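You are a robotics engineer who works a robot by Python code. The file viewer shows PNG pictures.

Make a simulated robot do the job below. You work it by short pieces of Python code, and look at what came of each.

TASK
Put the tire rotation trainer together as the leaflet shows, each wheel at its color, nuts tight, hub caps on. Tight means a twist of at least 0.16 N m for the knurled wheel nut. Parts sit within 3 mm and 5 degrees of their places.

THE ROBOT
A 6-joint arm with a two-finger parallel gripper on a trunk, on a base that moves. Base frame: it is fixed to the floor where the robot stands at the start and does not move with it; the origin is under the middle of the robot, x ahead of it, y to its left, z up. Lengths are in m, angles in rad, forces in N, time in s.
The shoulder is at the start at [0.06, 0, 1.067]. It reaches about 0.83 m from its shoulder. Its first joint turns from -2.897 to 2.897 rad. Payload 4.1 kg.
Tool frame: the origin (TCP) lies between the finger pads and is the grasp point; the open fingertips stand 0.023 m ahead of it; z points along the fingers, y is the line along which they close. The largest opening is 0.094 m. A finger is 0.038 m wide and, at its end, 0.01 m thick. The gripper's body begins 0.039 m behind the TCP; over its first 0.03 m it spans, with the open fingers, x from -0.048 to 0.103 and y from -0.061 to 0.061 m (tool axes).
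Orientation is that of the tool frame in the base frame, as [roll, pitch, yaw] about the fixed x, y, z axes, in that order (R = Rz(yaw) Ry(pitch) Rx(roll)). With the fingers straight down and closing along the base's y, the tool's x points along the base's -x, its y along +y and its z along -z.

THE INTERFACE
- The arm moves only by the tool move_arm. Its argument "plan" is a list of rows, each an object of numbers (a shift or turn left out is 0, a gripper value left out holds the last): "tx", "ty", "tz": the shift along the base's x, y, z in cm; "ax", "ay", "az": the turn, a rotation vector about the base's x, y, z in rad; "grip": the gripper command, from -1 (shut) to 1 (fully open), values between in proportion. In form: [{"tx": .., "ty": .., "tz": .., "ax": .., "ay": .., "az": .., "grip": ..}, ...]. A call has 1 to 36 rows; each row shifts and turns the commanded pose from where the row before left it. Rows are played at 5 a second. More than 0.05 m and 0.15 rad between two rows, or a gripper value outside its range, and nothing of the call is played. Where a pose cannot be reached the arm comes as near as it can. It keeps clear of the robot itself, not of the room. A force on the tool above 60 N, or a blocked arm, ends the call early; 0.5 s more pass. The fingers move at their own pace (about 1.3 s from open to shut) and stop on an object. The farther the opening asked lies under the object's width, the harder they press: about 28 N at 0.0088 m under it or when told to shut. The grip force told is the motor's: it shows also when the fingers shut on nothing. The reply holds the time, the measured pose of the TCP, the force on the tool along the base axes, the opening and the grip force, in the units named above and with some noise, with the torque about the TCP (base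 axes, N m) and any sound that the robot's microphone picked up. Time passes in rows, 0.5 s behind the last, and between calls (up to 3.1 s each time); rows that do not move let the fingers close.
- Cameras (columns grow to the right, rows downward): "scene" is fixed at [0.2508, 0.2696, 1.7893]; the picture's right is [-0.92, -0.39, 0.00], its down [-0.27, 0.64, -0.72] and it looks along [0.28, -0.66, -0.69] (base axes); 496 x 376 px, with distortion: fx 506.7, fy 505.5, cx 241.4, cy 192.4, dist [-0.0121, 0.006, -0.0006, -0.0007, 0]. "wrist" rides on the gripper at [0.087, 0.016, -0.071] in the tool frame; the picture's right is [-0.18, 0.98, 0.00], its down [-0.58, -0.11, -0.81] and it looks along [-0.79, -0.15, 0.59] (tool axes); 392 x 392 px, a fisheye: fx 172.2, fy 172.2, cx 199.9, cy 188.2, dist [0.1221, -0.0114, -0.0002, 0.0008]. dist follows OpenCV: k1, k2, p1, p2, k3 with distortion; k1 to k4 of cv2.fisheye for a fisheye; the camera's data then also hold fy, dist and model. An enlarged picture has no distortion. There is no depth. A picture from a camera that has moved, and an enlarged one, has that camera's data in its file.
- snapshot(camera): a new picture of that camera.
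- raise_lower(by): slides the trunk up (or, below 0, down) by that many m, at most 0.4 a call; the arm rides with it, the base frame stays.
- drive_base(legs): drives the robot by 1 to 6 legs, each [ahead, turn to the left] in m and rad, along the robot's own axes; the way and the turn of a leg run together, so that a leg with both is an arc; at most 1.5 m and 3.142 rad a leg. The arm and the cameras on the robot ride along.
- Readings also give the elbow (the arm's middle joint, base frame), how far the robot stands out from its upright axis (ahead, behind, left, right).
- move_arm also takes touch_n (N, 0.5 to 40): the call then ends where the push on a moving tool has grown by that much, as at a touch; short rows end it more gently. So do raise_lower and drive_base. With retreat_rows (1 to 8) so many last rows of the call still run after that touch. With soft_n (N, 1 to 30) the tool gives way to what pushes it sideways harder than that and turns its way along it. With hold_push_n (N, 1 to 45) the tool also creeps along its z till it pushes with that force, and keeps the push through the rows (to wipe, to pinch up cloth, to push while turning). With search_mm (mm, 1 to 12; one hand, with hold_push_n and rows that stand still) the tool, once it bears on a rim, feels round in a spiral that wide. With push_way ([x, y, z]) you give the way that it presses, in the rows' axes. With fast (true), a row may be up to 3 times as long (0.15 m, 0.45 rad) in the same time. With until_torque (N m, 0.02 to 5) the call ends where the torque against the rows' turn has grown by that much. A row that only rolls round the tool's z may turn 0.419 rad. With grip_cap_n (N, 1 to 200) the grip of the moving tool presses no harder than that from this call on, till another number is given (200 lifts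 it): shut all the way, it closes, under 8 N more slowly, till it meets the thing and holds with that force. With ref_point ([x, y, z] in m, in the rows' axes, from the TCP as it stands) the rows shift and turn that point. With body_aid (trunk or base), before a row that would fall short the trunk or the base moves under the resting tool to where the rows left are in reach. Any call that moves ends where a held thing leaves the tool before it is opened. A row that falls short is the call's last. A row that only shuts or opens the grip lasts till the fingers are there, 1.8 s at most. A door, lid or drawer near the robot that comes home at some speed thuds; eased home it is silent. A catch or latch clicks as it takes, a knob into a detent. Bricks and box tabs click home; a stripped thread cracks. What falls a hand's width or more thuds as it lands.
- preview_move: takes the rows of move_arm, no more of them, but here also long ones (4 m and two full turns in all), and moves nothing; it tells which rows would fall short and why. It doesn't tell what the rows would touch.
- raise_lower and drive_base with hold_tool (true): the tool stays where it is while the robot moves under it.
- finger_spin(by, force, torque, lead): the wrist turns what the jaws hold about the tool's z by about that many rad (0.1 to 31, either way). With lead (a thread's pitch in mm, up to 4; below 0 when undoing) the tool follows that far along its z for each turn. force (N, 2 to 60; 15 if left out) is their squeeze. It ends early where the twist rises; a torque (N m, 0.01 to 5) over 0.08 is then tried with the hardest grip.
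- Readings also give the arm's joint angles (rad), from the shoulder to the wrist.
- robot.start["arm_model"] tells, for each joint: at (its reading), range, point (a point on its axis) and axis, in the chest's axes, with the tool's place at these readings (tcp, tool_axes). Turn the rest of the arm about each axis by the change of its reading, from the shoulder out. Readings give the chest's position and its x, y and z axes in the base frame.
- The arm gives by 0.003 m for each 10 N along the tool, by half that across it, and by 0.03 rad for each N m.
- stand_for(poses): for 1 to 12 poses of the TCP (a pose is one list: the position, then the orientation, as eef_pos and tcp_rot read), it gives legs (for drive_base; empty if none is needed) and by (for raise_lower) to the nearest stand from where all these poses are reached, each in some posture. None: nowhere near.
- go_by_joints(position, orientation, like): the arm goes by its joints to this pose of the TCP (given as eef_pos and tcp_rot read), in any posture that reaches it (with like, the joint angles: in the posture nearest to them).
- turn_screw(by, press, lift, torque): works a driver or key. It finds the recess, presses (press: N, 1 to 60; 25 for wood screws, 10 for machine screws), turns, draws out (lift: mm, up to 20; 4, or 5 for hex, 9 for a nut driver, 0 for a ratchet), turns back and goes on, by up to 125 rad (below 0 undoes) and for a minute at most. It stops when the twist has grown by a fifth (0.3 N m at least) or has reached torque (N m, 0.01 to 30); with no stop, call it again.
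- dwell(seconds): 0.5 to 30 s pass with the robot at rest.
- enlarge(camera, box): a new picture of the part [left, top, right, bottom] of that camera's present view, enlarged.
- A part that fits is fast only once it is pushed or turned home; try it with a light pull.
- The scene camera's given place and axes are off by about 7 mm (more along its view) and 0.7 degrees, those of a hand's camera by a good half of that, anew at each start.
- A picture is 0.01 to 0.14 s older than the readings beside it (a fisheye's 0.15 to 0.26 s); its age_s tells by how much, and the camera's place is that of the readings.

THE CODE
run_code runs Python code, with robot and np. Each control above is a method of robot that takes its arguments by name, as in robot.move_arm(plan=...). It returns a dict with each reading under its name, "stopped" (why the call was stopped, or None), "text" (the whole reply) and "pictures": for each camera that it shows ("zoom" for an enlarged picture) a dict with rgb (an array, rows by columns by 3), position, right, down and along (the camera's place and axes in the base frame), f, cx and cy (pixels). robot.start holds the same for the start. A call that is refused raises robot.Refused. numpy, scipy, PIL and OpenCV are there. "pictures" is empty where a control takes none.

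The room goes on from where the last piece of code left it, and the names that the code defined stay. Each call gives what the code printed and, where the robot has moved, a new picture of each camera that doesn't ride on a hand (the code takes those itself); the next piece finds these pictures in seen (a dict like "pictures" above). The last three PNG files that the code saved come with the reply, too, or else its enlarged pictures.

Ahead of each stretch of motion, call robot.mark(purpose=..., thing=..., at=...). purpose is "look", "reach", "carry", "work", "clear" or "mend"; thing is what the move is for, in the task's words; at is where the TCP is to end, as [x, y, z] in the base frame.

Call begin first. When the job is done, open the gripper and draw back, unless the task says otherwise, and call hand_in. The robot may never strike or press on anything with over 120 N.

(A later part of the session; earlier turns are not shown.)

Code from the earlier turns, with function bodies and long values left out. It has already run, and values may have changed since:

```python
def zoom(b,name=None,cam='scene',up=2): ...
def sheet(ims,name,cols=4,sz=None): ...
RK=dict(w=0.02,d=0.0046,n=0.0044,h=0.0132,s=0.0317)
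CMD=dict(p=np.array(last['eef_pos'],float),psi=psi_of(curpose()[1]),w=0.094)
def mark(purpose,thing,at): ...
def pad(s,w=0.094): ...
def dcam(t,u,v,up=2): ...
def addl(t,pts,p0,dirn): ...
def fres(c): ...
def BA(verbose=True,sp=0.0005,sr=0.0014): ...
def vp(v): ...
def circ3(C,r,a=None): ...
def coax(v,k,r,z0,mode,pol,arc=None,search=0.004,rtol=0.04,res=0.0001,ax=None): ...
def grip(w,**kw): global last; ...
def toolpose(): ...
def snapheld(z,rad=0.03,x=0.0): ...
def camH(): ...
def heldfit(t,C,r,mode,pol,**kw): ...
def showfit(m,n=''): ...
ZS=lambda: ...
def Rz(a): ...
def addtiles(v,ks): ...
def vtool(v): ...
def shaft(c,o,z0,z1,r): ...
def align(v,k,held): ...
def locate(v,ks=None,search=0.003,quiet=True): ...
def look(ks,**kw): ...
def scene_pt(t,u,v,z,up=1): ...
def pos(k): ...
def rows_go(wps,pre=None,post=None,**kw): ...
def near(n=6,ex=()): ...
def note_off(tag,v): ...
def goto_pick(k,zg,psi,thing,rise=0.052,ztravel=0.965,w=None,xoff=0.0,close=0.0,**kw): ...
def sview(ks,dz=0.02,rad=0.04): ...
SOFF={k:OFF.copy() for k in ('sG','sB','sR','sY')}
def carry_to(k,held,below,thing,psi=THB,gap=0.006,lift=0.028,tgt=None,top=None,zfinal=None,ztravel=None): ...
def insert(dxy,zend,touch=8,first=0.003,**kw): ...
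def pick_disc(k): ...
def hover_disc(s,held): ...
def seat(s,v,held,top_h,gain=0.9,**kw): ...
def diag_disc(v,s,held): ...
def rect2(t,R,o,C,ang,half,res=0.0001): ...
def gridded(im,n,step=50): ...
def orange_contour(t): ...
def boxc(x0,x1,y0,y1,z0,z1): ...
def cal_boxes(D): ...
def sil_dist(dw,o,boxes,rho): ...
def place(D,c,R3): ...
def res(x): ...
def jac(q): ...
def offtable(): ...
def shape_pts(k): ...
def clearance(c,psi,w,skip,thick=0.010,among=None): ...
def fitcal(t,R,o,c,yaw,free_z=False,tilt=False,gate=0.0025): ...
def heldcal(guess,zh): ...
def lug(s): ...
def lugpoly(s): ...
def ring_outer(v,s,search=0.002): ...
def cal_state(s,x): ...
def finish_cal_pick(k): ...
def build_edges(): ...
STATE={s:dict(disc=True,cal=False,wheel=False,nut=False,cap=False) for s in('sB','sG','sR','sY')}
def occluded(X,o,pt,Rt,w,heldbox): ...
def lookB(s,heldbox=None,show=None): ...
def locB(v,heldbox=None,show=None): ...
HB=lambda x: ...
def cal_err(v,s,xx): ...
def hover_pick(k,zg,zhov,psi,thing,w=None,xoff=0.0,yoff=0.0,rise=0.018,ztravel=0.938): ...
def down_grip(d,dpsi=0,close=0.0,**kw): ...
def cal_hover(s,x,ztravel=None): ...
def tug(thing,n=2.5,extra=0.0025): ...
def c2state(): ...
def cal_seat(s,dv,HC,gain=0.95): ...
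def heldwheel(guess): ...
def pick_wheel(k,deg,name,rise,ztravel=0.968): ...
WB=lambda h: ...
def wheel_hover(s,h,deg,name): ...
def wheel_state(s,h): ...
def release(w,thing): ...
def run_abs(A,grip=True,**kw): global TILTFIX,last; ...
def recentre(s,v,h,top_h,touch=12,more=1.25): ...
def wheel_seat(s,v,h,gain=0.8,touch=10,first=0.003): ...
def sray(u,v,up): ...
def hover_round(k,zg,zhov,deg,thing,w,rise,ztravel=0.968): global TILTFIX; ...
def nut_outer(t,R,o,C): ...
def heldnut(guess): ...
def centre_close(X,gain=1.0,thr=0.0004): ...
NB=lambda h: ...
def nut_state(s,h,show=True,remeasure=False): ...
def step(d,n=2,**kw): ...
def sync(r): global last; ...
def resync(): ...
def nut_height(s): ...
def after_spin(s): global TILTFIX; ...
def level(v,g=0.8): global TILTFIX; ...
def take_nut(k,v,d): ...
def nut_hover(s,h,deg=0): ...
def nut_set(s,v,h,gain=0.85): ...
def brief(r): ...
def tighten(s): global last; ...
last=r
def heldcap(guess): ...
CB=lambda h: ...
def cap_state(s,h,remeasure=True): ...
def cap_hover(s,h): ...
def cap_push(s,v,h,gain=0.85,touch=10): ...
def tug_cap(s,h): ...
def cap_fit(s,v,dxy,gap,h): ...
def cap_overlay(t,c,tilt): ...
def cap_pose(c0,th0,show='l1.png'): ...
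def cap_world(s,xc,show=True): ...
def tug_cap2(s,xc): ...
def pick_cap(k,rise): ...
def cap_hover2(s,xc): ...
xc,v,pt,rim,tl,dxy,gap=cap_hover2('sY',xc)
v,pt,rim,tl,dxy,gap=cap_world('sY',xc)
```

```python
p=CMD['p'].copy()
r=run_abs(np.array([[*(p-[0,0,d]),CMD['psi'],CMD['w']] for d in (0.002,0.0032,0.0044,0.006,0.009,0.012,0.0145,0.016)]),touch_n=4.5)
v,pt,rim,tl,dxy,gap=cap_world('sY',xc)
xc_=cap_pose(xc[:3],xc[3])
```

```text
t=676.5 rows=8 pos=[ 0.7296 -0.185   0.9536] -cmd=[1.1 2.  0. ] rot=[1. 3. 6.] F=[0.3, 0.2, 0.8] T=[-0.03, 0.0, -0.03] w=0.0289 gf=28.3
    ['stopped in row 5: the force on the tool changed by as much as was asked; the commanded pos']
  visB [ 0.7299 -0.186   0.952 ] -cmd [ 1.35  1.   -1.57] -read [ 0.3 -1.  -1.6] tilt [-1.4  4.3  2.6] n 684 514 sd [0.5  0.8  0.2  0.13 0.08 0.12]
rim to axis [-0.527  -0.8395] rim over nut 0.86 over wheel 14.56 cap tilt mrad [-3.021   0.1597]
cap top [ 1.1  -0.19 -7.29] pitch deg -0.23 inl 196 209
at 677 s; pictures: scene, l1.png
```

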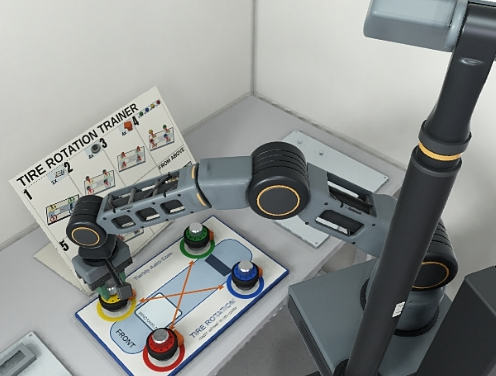

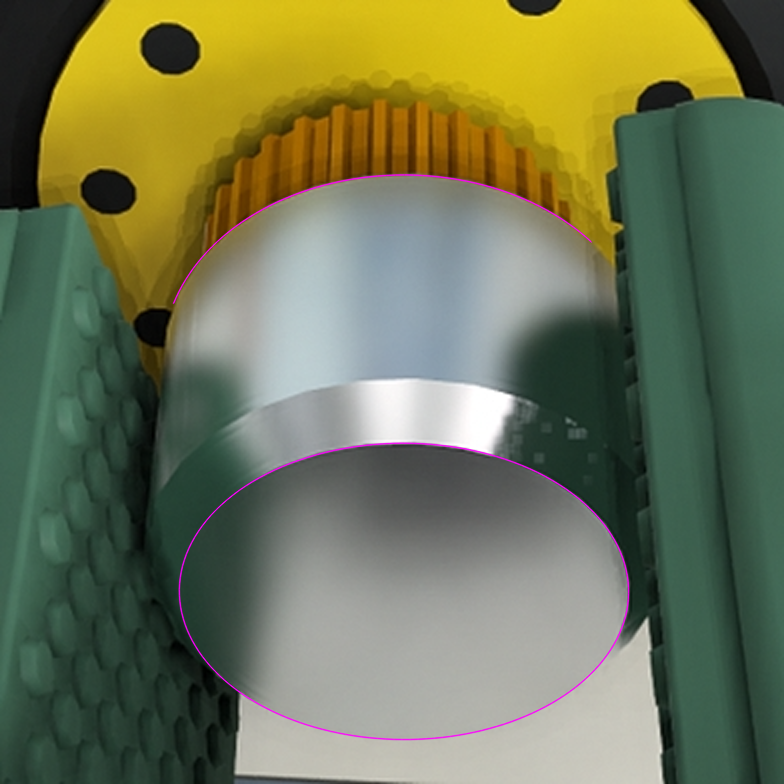

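```python
r=step([*(dxy*0.75),0],1)
v,pt,rim,tl,dxy,gap=cap_world('sY',xc)
xc_=cap_pose(xc[:3],xc[3])
```

```text
t=677.1 rows=1 pos=[ 0.729  -0.1861  0.9523] -cmd=[ 0.9  1.5 -1.3] rot=[1. 3. 6.] F=[0.3, -0.2, 0.4] T=[0.03, -0.03, -0.01] w=0.0289 gf=28.2
  visB [ 0.7285 -0.1855  0.9521] -cmd [ 0.36  2.13 -1.48] -read [-0.5  0.6 -0.2] tilt [-0.9  3.7  2.7] n 686 524 sd [0.49 0.78 0.2  0.13 0.08 0.12]
rim to axis [ 0.8494 -1.3524] rim over nut 0.95 over wheel 14.65 cap tilt mrad [-2.4883 -0.4711]
cap top [ 1.1  -0.19 -7.29] pitch deg -0.23 inl 201 211
at 677 s; pictures: scene, l1.png
```

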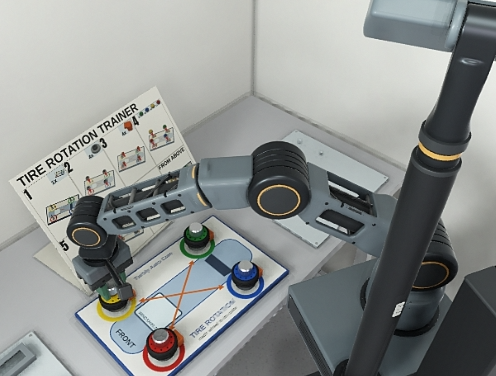

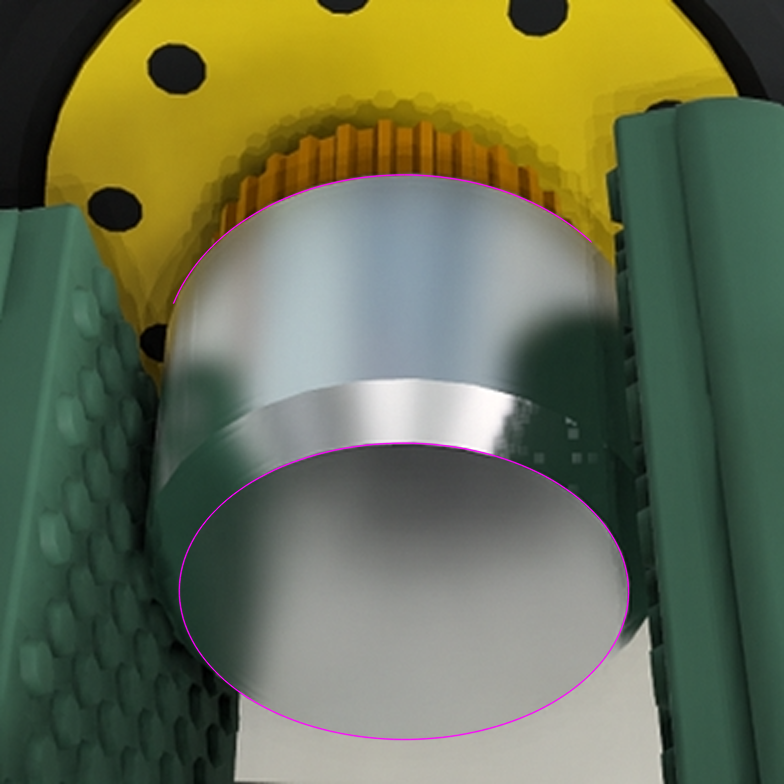

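```python
r=step([*(dxy*0.7),-0.0002],1)
v,pt,rim,tl,dxy,gap=cap_world('sY',xc)
xc_=cap_pose(xc[:3],xc[3])
```

```text
t=677.6 rows=1 pos=[ 0.7277 -0.1869  0.9518] -cmd=[-1.   1.7 -1.6] rot=[1. 3. 6.] F=[-0.7, 0.8, 0.7] T=[0.02, -0.02, 0.0] w=0.0289 gf=28.3
  visB [ 0.7284 -0.1861  0.952 ] -cmd [-0.3   2.51 -1.42] -read [0.7 0.8 0.2] tilt [-1.2  3.7  2.6] n 740 520 sd [0.49 0.79 0.19 0.13 0.08 0.12]
rim to axis [ 0.9167 -0.7743] rim over nut 0.81 over wheel 14.51 cap tilt mrad [-2.8015 -0.4065]
cap top [ 1.01 -0.14 -7.16] pitch deg -0.27 inl 195 213
at 678 s; pictures: scene, l1.png
```

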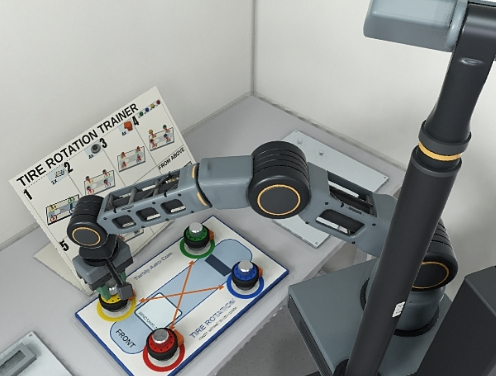

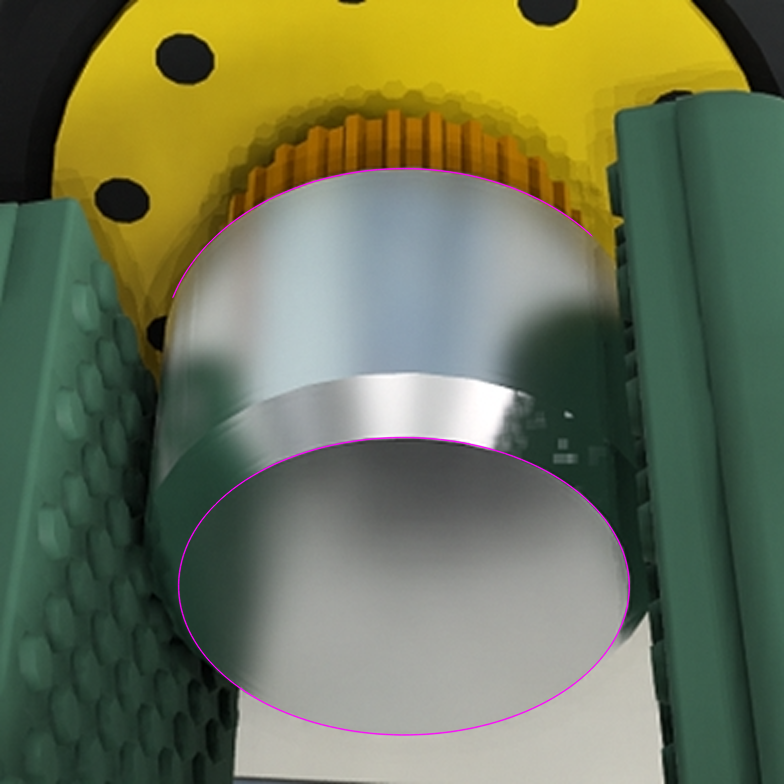

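```python
r=step([*(dxy*0.85),-0.0001],1)
v,pt,rim,tl,dxy,gap=cap_world('sY',xc)
xc_=cap_pose(xc[:3],xc[3])
```

```text
t=678.1 rows=1 pos=[ 0.73   -0.1864  0.9518] -cmd=[ 0.5  2.8 -1.5] rot=[1. 5. 6.] F=[-0.4, -0.6, 0.8] T=[0.01, 0.02, 0.01] w=0.0289 gf=27.6
  visB [ 0.7295 -0.1875  0.9518] -cmd [-0.01  1.73 -1.55] -read [-0.5 -1.1 -0. ] tilt [-0.4  5.7  2.6] n 678 516 sd [0.5  0.79 0.2  0.13 0.08 0.12]
rim to axis [-0.1047  0.6421] rim over nut 0.58 over wheel 14.28 cap tilt mrad [-1.9349  1.5874]
cap top [ 1.09 -0.19 -7.28] pitch deg -0.23 inl 199 211
at 678 s; pictures: scene, l1.png
```

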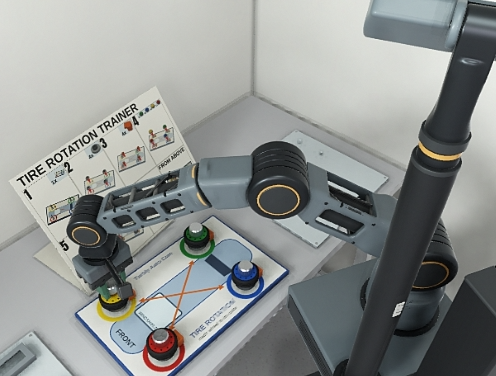

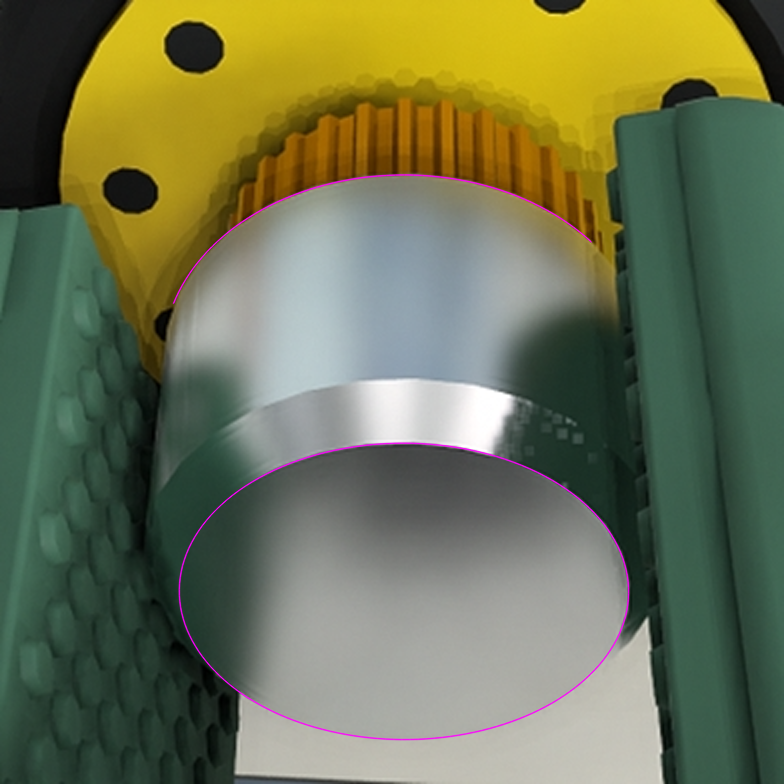

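```python
p=CMD['p'].copy(); p[:2]+=[-0.0001,0.00025]
r=run_abs(np.array([[*(p-[0,0,d]),CMD['psi'],CMD['w']] for d in (0.0008,0.0018,0.003,0.005,0.008,0.011,0.013,0.0145)]),touch_n=4.5)
v,pt,rim,tl,dxy,gap=cap_world('sY',xc)
xc_=cap_pose(xc[:3],xc[3])
```

```text
t=680.3 rows=8 pos=[ 0.7299 -0.1864  0.94  ] -cmd=[0.5 2.6 0. ] rot=[1. 3. 6.] F=[-1.5, 1.0, 0.8] T=[0.0, 0.04, -0.01] w=0.0289 gf=27.3
    ['stopped in row 8: the force on the tool changed by as much as was asked; the commanded pos']
  visB [ 0.73   -0.1871  0.9394] -cmd [ 0.63  1.87 -0.58] -read [ 0.1 -0.7 -0.6] tilt [-1.1  5.   2.5] n 695 490 sd [0.5  0.78 0.2  0.13 0.07 0.12]
rim to axis [-0.6663  0.2677] rim over nut -11.75 over wheel 1.95 cap tilt mrad [-2.6911  0.9012]
cap top [ 1.07 -0.19 -7.26] pitch deg -0.28 inl 179 195
at 680 s; pictures: scene, l1.png
```

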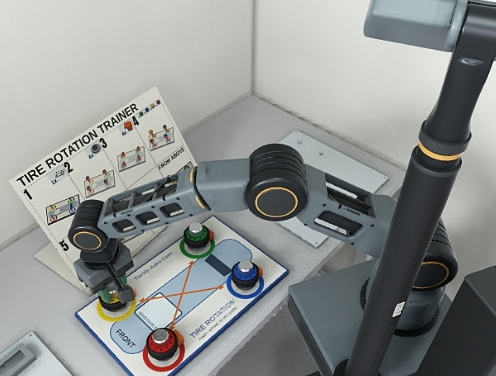

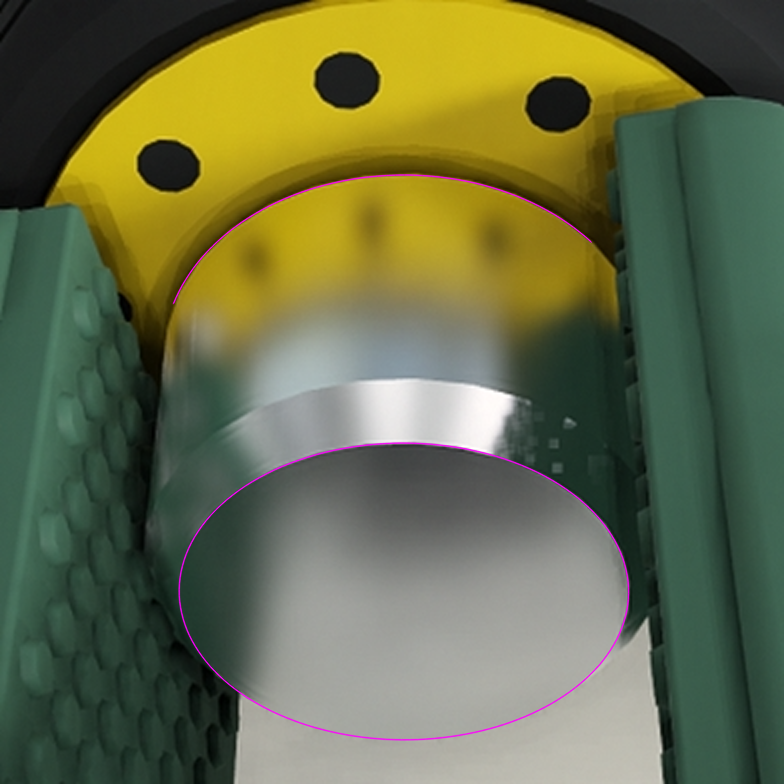

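```python
mark('work','hub cap',np.array(last['eef_pos'])-[0,0,0.0015])
p=CMD['p'].copy(); p[:2]+=[-0.0003,0.00015]
r=run_abs(np.array([[*(p-[0,0,d]),CMD['psi'],CMD['w']] for d in (0.002,0.0045,0.007)]),touch_n=10)
print([l for l in r['text'].split('\n') if 'heard' in l])
v,pt,rim,tl,dxy,gap=cap_world('sY',xc)
xc_=cap_pose(xc[:3],xc[3])
```

```text
t=681.6 rows=3 pos=[ 0.7287 -0.1863  0.9385] -cmd=[-0.4  2.5  0. ] rot=[-1.  4.  6.] F=[-5.5, -1.9, 0.1] T=[0.04, -0.04, 0.0] w=0.0289 gf=28.6
    ['heard: snap', 'stopped in row 3: the force on the tool changed by as much as was asked; the commanded pos']
['heard: snap']
  visB [ 0.7295 -0.1869  0.9383] -cmd [ 0.44  1.95 -0.15] -read [ 0.8 -0.6 -0.2] tilt [-1.5  5.9  2.8] n 680 508 sd [0.48 0.76 0.2  0.12 0.07 0.12]
rim to axis [-0.1513  0.0487] rim over nut -12.83 over wheel 0.87 cap tilt mrad [-3.096   1.7796]
cap top [ 1.1  -0.2  -7.27] pitch deg -0.33 inl 180 190
at 682 s; pictures: scene, l1.png
```

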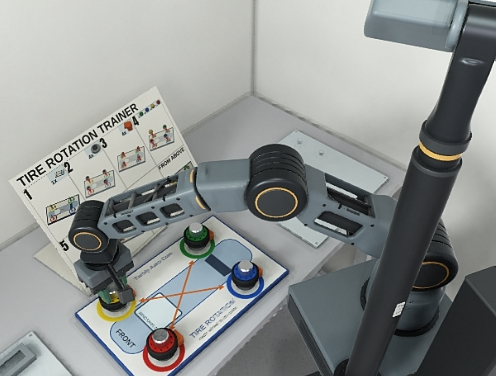

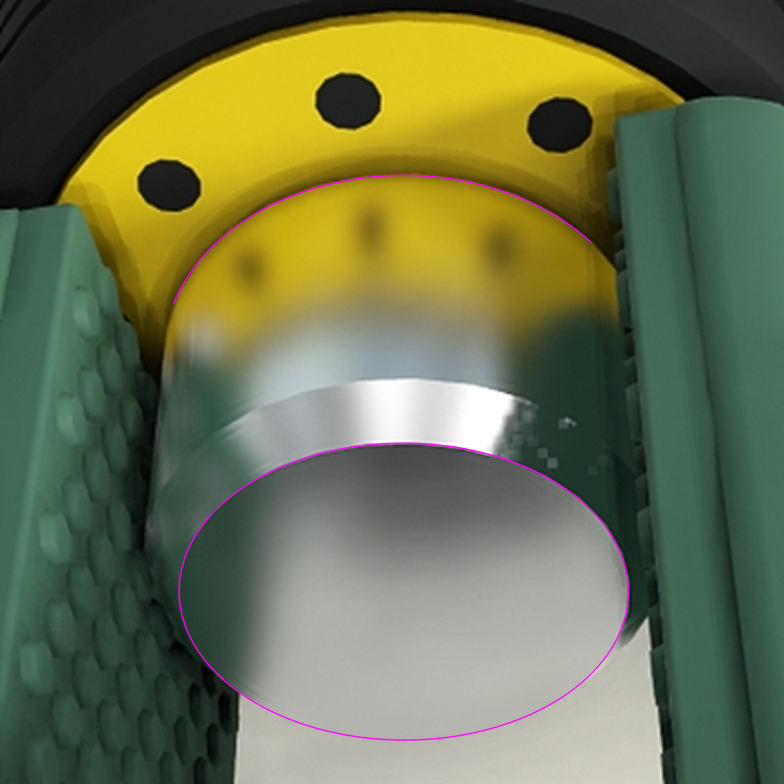

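```python
STATE['sY']['cap']=tug_cap2('sY',xc)
print([l for l in last['text'].split('\n') if 'heard' in l]); print(STATE)
```

```text
t=682.6 rows=5 pos=[ 0.7287 -0.1863  0.9385] -cmd=[-0.4  2.5  0. ] rot=[1. 3. 6.] F=[-0.5, -0.5, 0.5] T=[0.02, -0.01, 0.04] w=0.0289 gf=27.7
    ['stopped in row 2: the force on the tool changed by as much as was asked; the commanded pos']
  visB [ 0.7295 -0.1869  0.9383] -cmd [ 0.42  1.94 -0.18] -read [ 0.8 -0.6 -0.2] tilt [-1.1  4.6  2.8] n 684 507 sd [0.48 0.76 0.2  0.12 0.07 0.12]
rim to axis [-0.1629  0.052 ] rim over nut -12.85 over wheel 0.85 cap tilt mrad [-2.6665  0.4223]
holds True
[]
{'sB': {'disc': True, 'cal': True, 'wheel': True, 'nut': True, 'cap': True}, 'sG': {'disc': True, 'cal': True, 'wheel': True, 'nut': True, 'cap': True}, 'sR': {'disc': True, 'cal': True, 'wheel': True, 'nut': True, 'cap': True}, 'sY': {'disc': True, 'cal': True, 'wheel': True, 'nut': True, 'cap': True}}
at 683 s; pictures: scene, 1344_zoom.png, 1345_zoom.png, 1346_zoom.png
```

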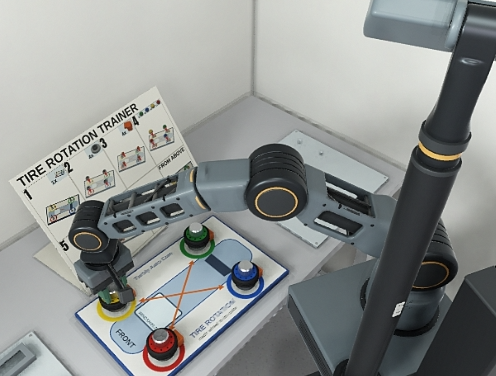

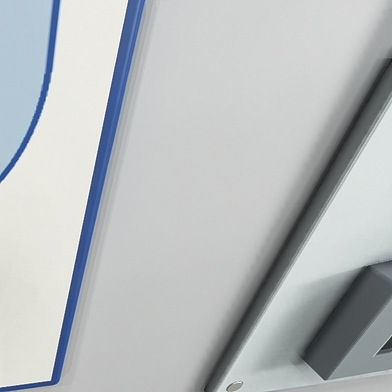

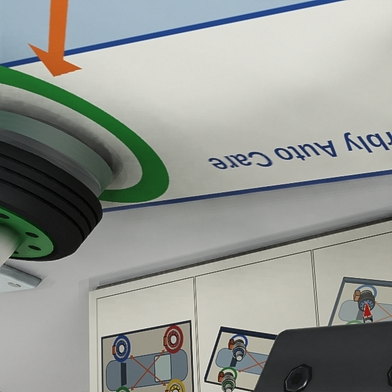

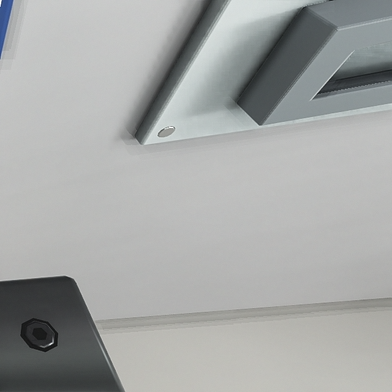

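```python
p=CMD['p'].copy(); goal=np.array([0.58,-0.54,1.06])
release(0.047,'hub cap')
mark('clear','hub cap',goal)
A=rows_go([(p+[0,0,0.03],None,None,0),([*p[:2],1.02],None,None,0.04),(goal,None,0.094)])
print(A.round(3))
r=run_abs(A)
```

```text
t=683.3 grip pos=[0.7289, -0.1861, 0.9383] F=[-0.4, 1.2, 0.6] T=[0.02, 0.01, 0.0] w=0.0469 gf=0.0 stop=None []
[[ 0.729 -0.189  0.953 -0.364  0.047]
 [ 0.729 -0.189  0.983 -0.364  0.047]
 [ 0.724 -0.2    1.016 -0.364  0.094]
 [ 0.71  -0.233  1.025 -0.364  0.094]
 [ 0.696 -0.267  1.029 -0.364  0.094]
 [ 0.681 -0.302  1.033 -0.364  0.094]
 [ 0.667 -0.336  1.037 -0.364  0.094]
 [ 0.652 -0.37   1.041 -0.364  0.094]
 [ 0.638 -0.404  1.045 -0.364  0.094]
 [ 0.623 -0.438  1.048 -0.364  0.094]
 [ 0.609 -0.472  1.052 -0.364  0.094]
 [ 0.594 -0.506  1.056 -0.364  0.094]
 [ 0.585 -0.529  1.059 -0.364  0.094]
 [ 0.58  -0.54   1.06  -0.364  0.094]]
t=686.5 rows=14 pos=[ 0.5803 -0.5373  1.0595] -cmd=[ 0.3  2.7 -0.5] rot=[1. 3. 6.] F=[0.9, 0.4, 0.2] T=[-0.02, -0.01, -0.01] w=0.0938 gf=0.0
at 687 s; pictures: scene
```

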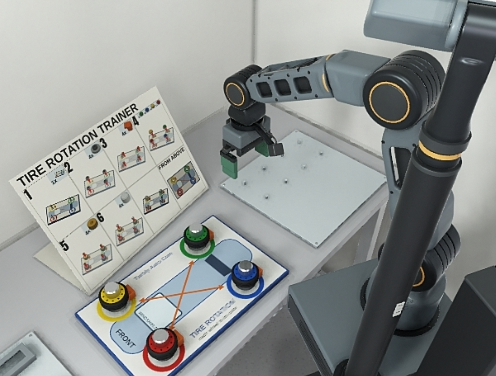

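```python
ks=['sB','sG','sR','sY']
sv=sview(ks,dz=0.04,rad=0.055)
for s in ks:
    z,rr,dd,inl=coax(sv,s,RK['h'],ZS()+0.064,'gray',0,search=0.002,rtol=0.01)
    print(s,'cap top over board mm',round((z-ZS())*1e3,1),rr,dd,inl)
sheet([sv['tiles'][k]['rgb'] for k in ks],'final4.png')
from PIL import Image
a=robot.enlarge(camera='scene',box=[65,200,300,376])['pictures']['zoom']['rgb']; Image.fromarray(a).resize((a.shape[1]*2,a.shape[0]*2),Image.LANCZOS).save('finalboard.png')
a=robot.enlarge(camera='scene',box=[100,140,210,250])['pictures']['zoom']['rgb']; Image.fromarray(a).resize((a.shape[1]*2,a.shape[0]*2),Image.LANCZOS).save('finalleaf.png')
```

```text
sB cap top over board mm 63.4 12.94 [-0.29 -0.12] 0.8833333333333333
sG cap top over board mm 63.5 12.99 [0.03 0.02] 0.5666666666666667
sR cap top over board mm 63.3 13.03 [-0.18 -0.15] 0.38333333333333336
sY cap top over board mm 63.1 12.93 [0. 0.] 0.8083333333333333
at 687 s; pictures: final4.png, finalboard.png, finalleaf.png
```

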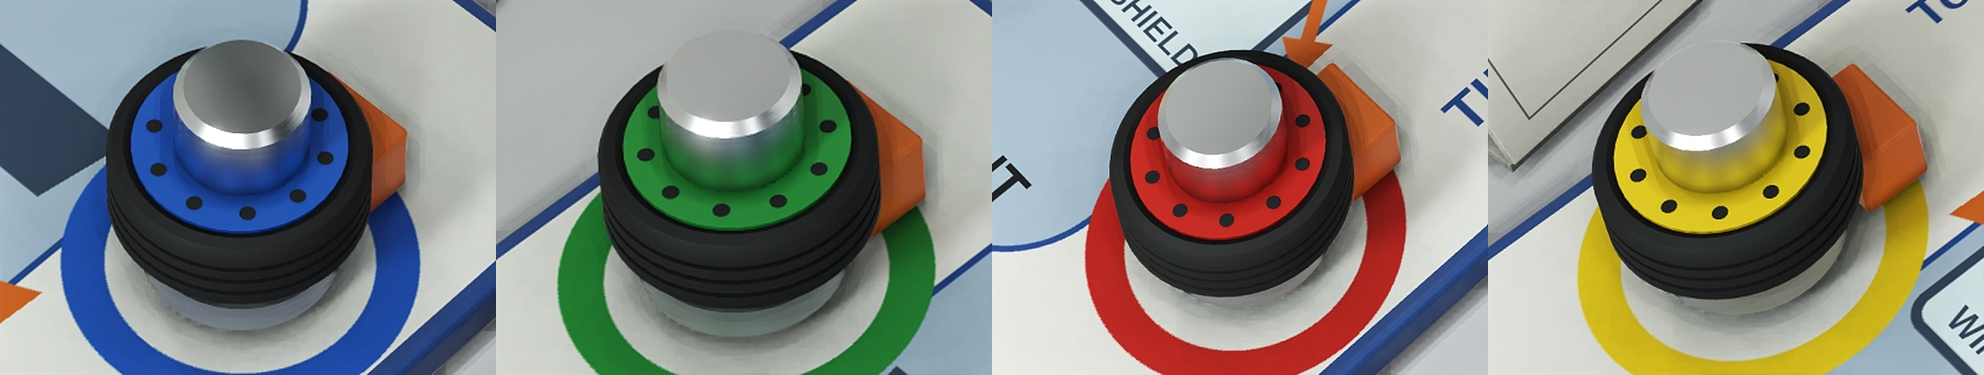

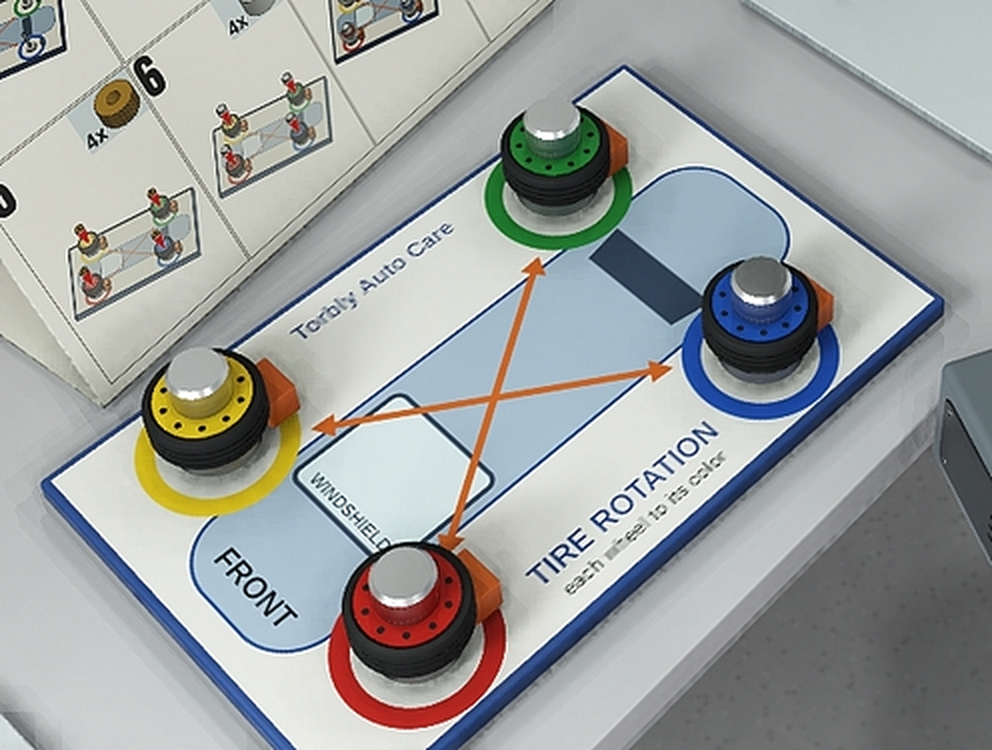

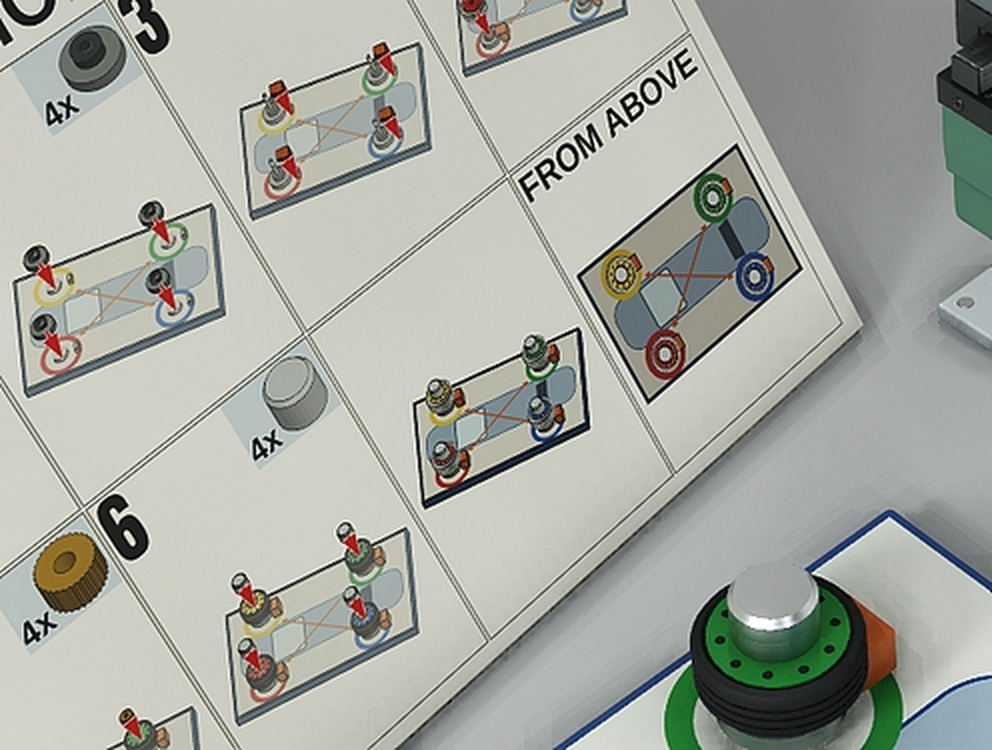

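```python
a=robot.start['pictures']['scene']['rgb']; b=robot.snapshot(camera='scene')['pictures']['scene']['rgb']
d=np.clip(np.abs(a.astype(int)-b.astype(int))*2,0,255).astype(np.uint8)
Image.fromarray(np.hstack([a,b,d])).save('cmp.png')
```

```text
at 687 s; pictures: cmp.png
```

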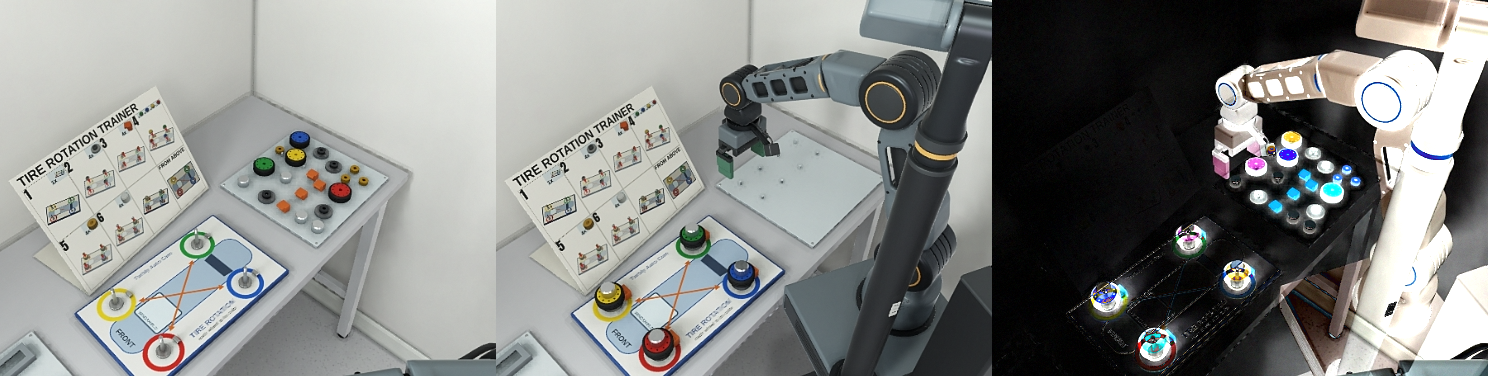

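Request:
hand_in()

```text
Handed in.
```

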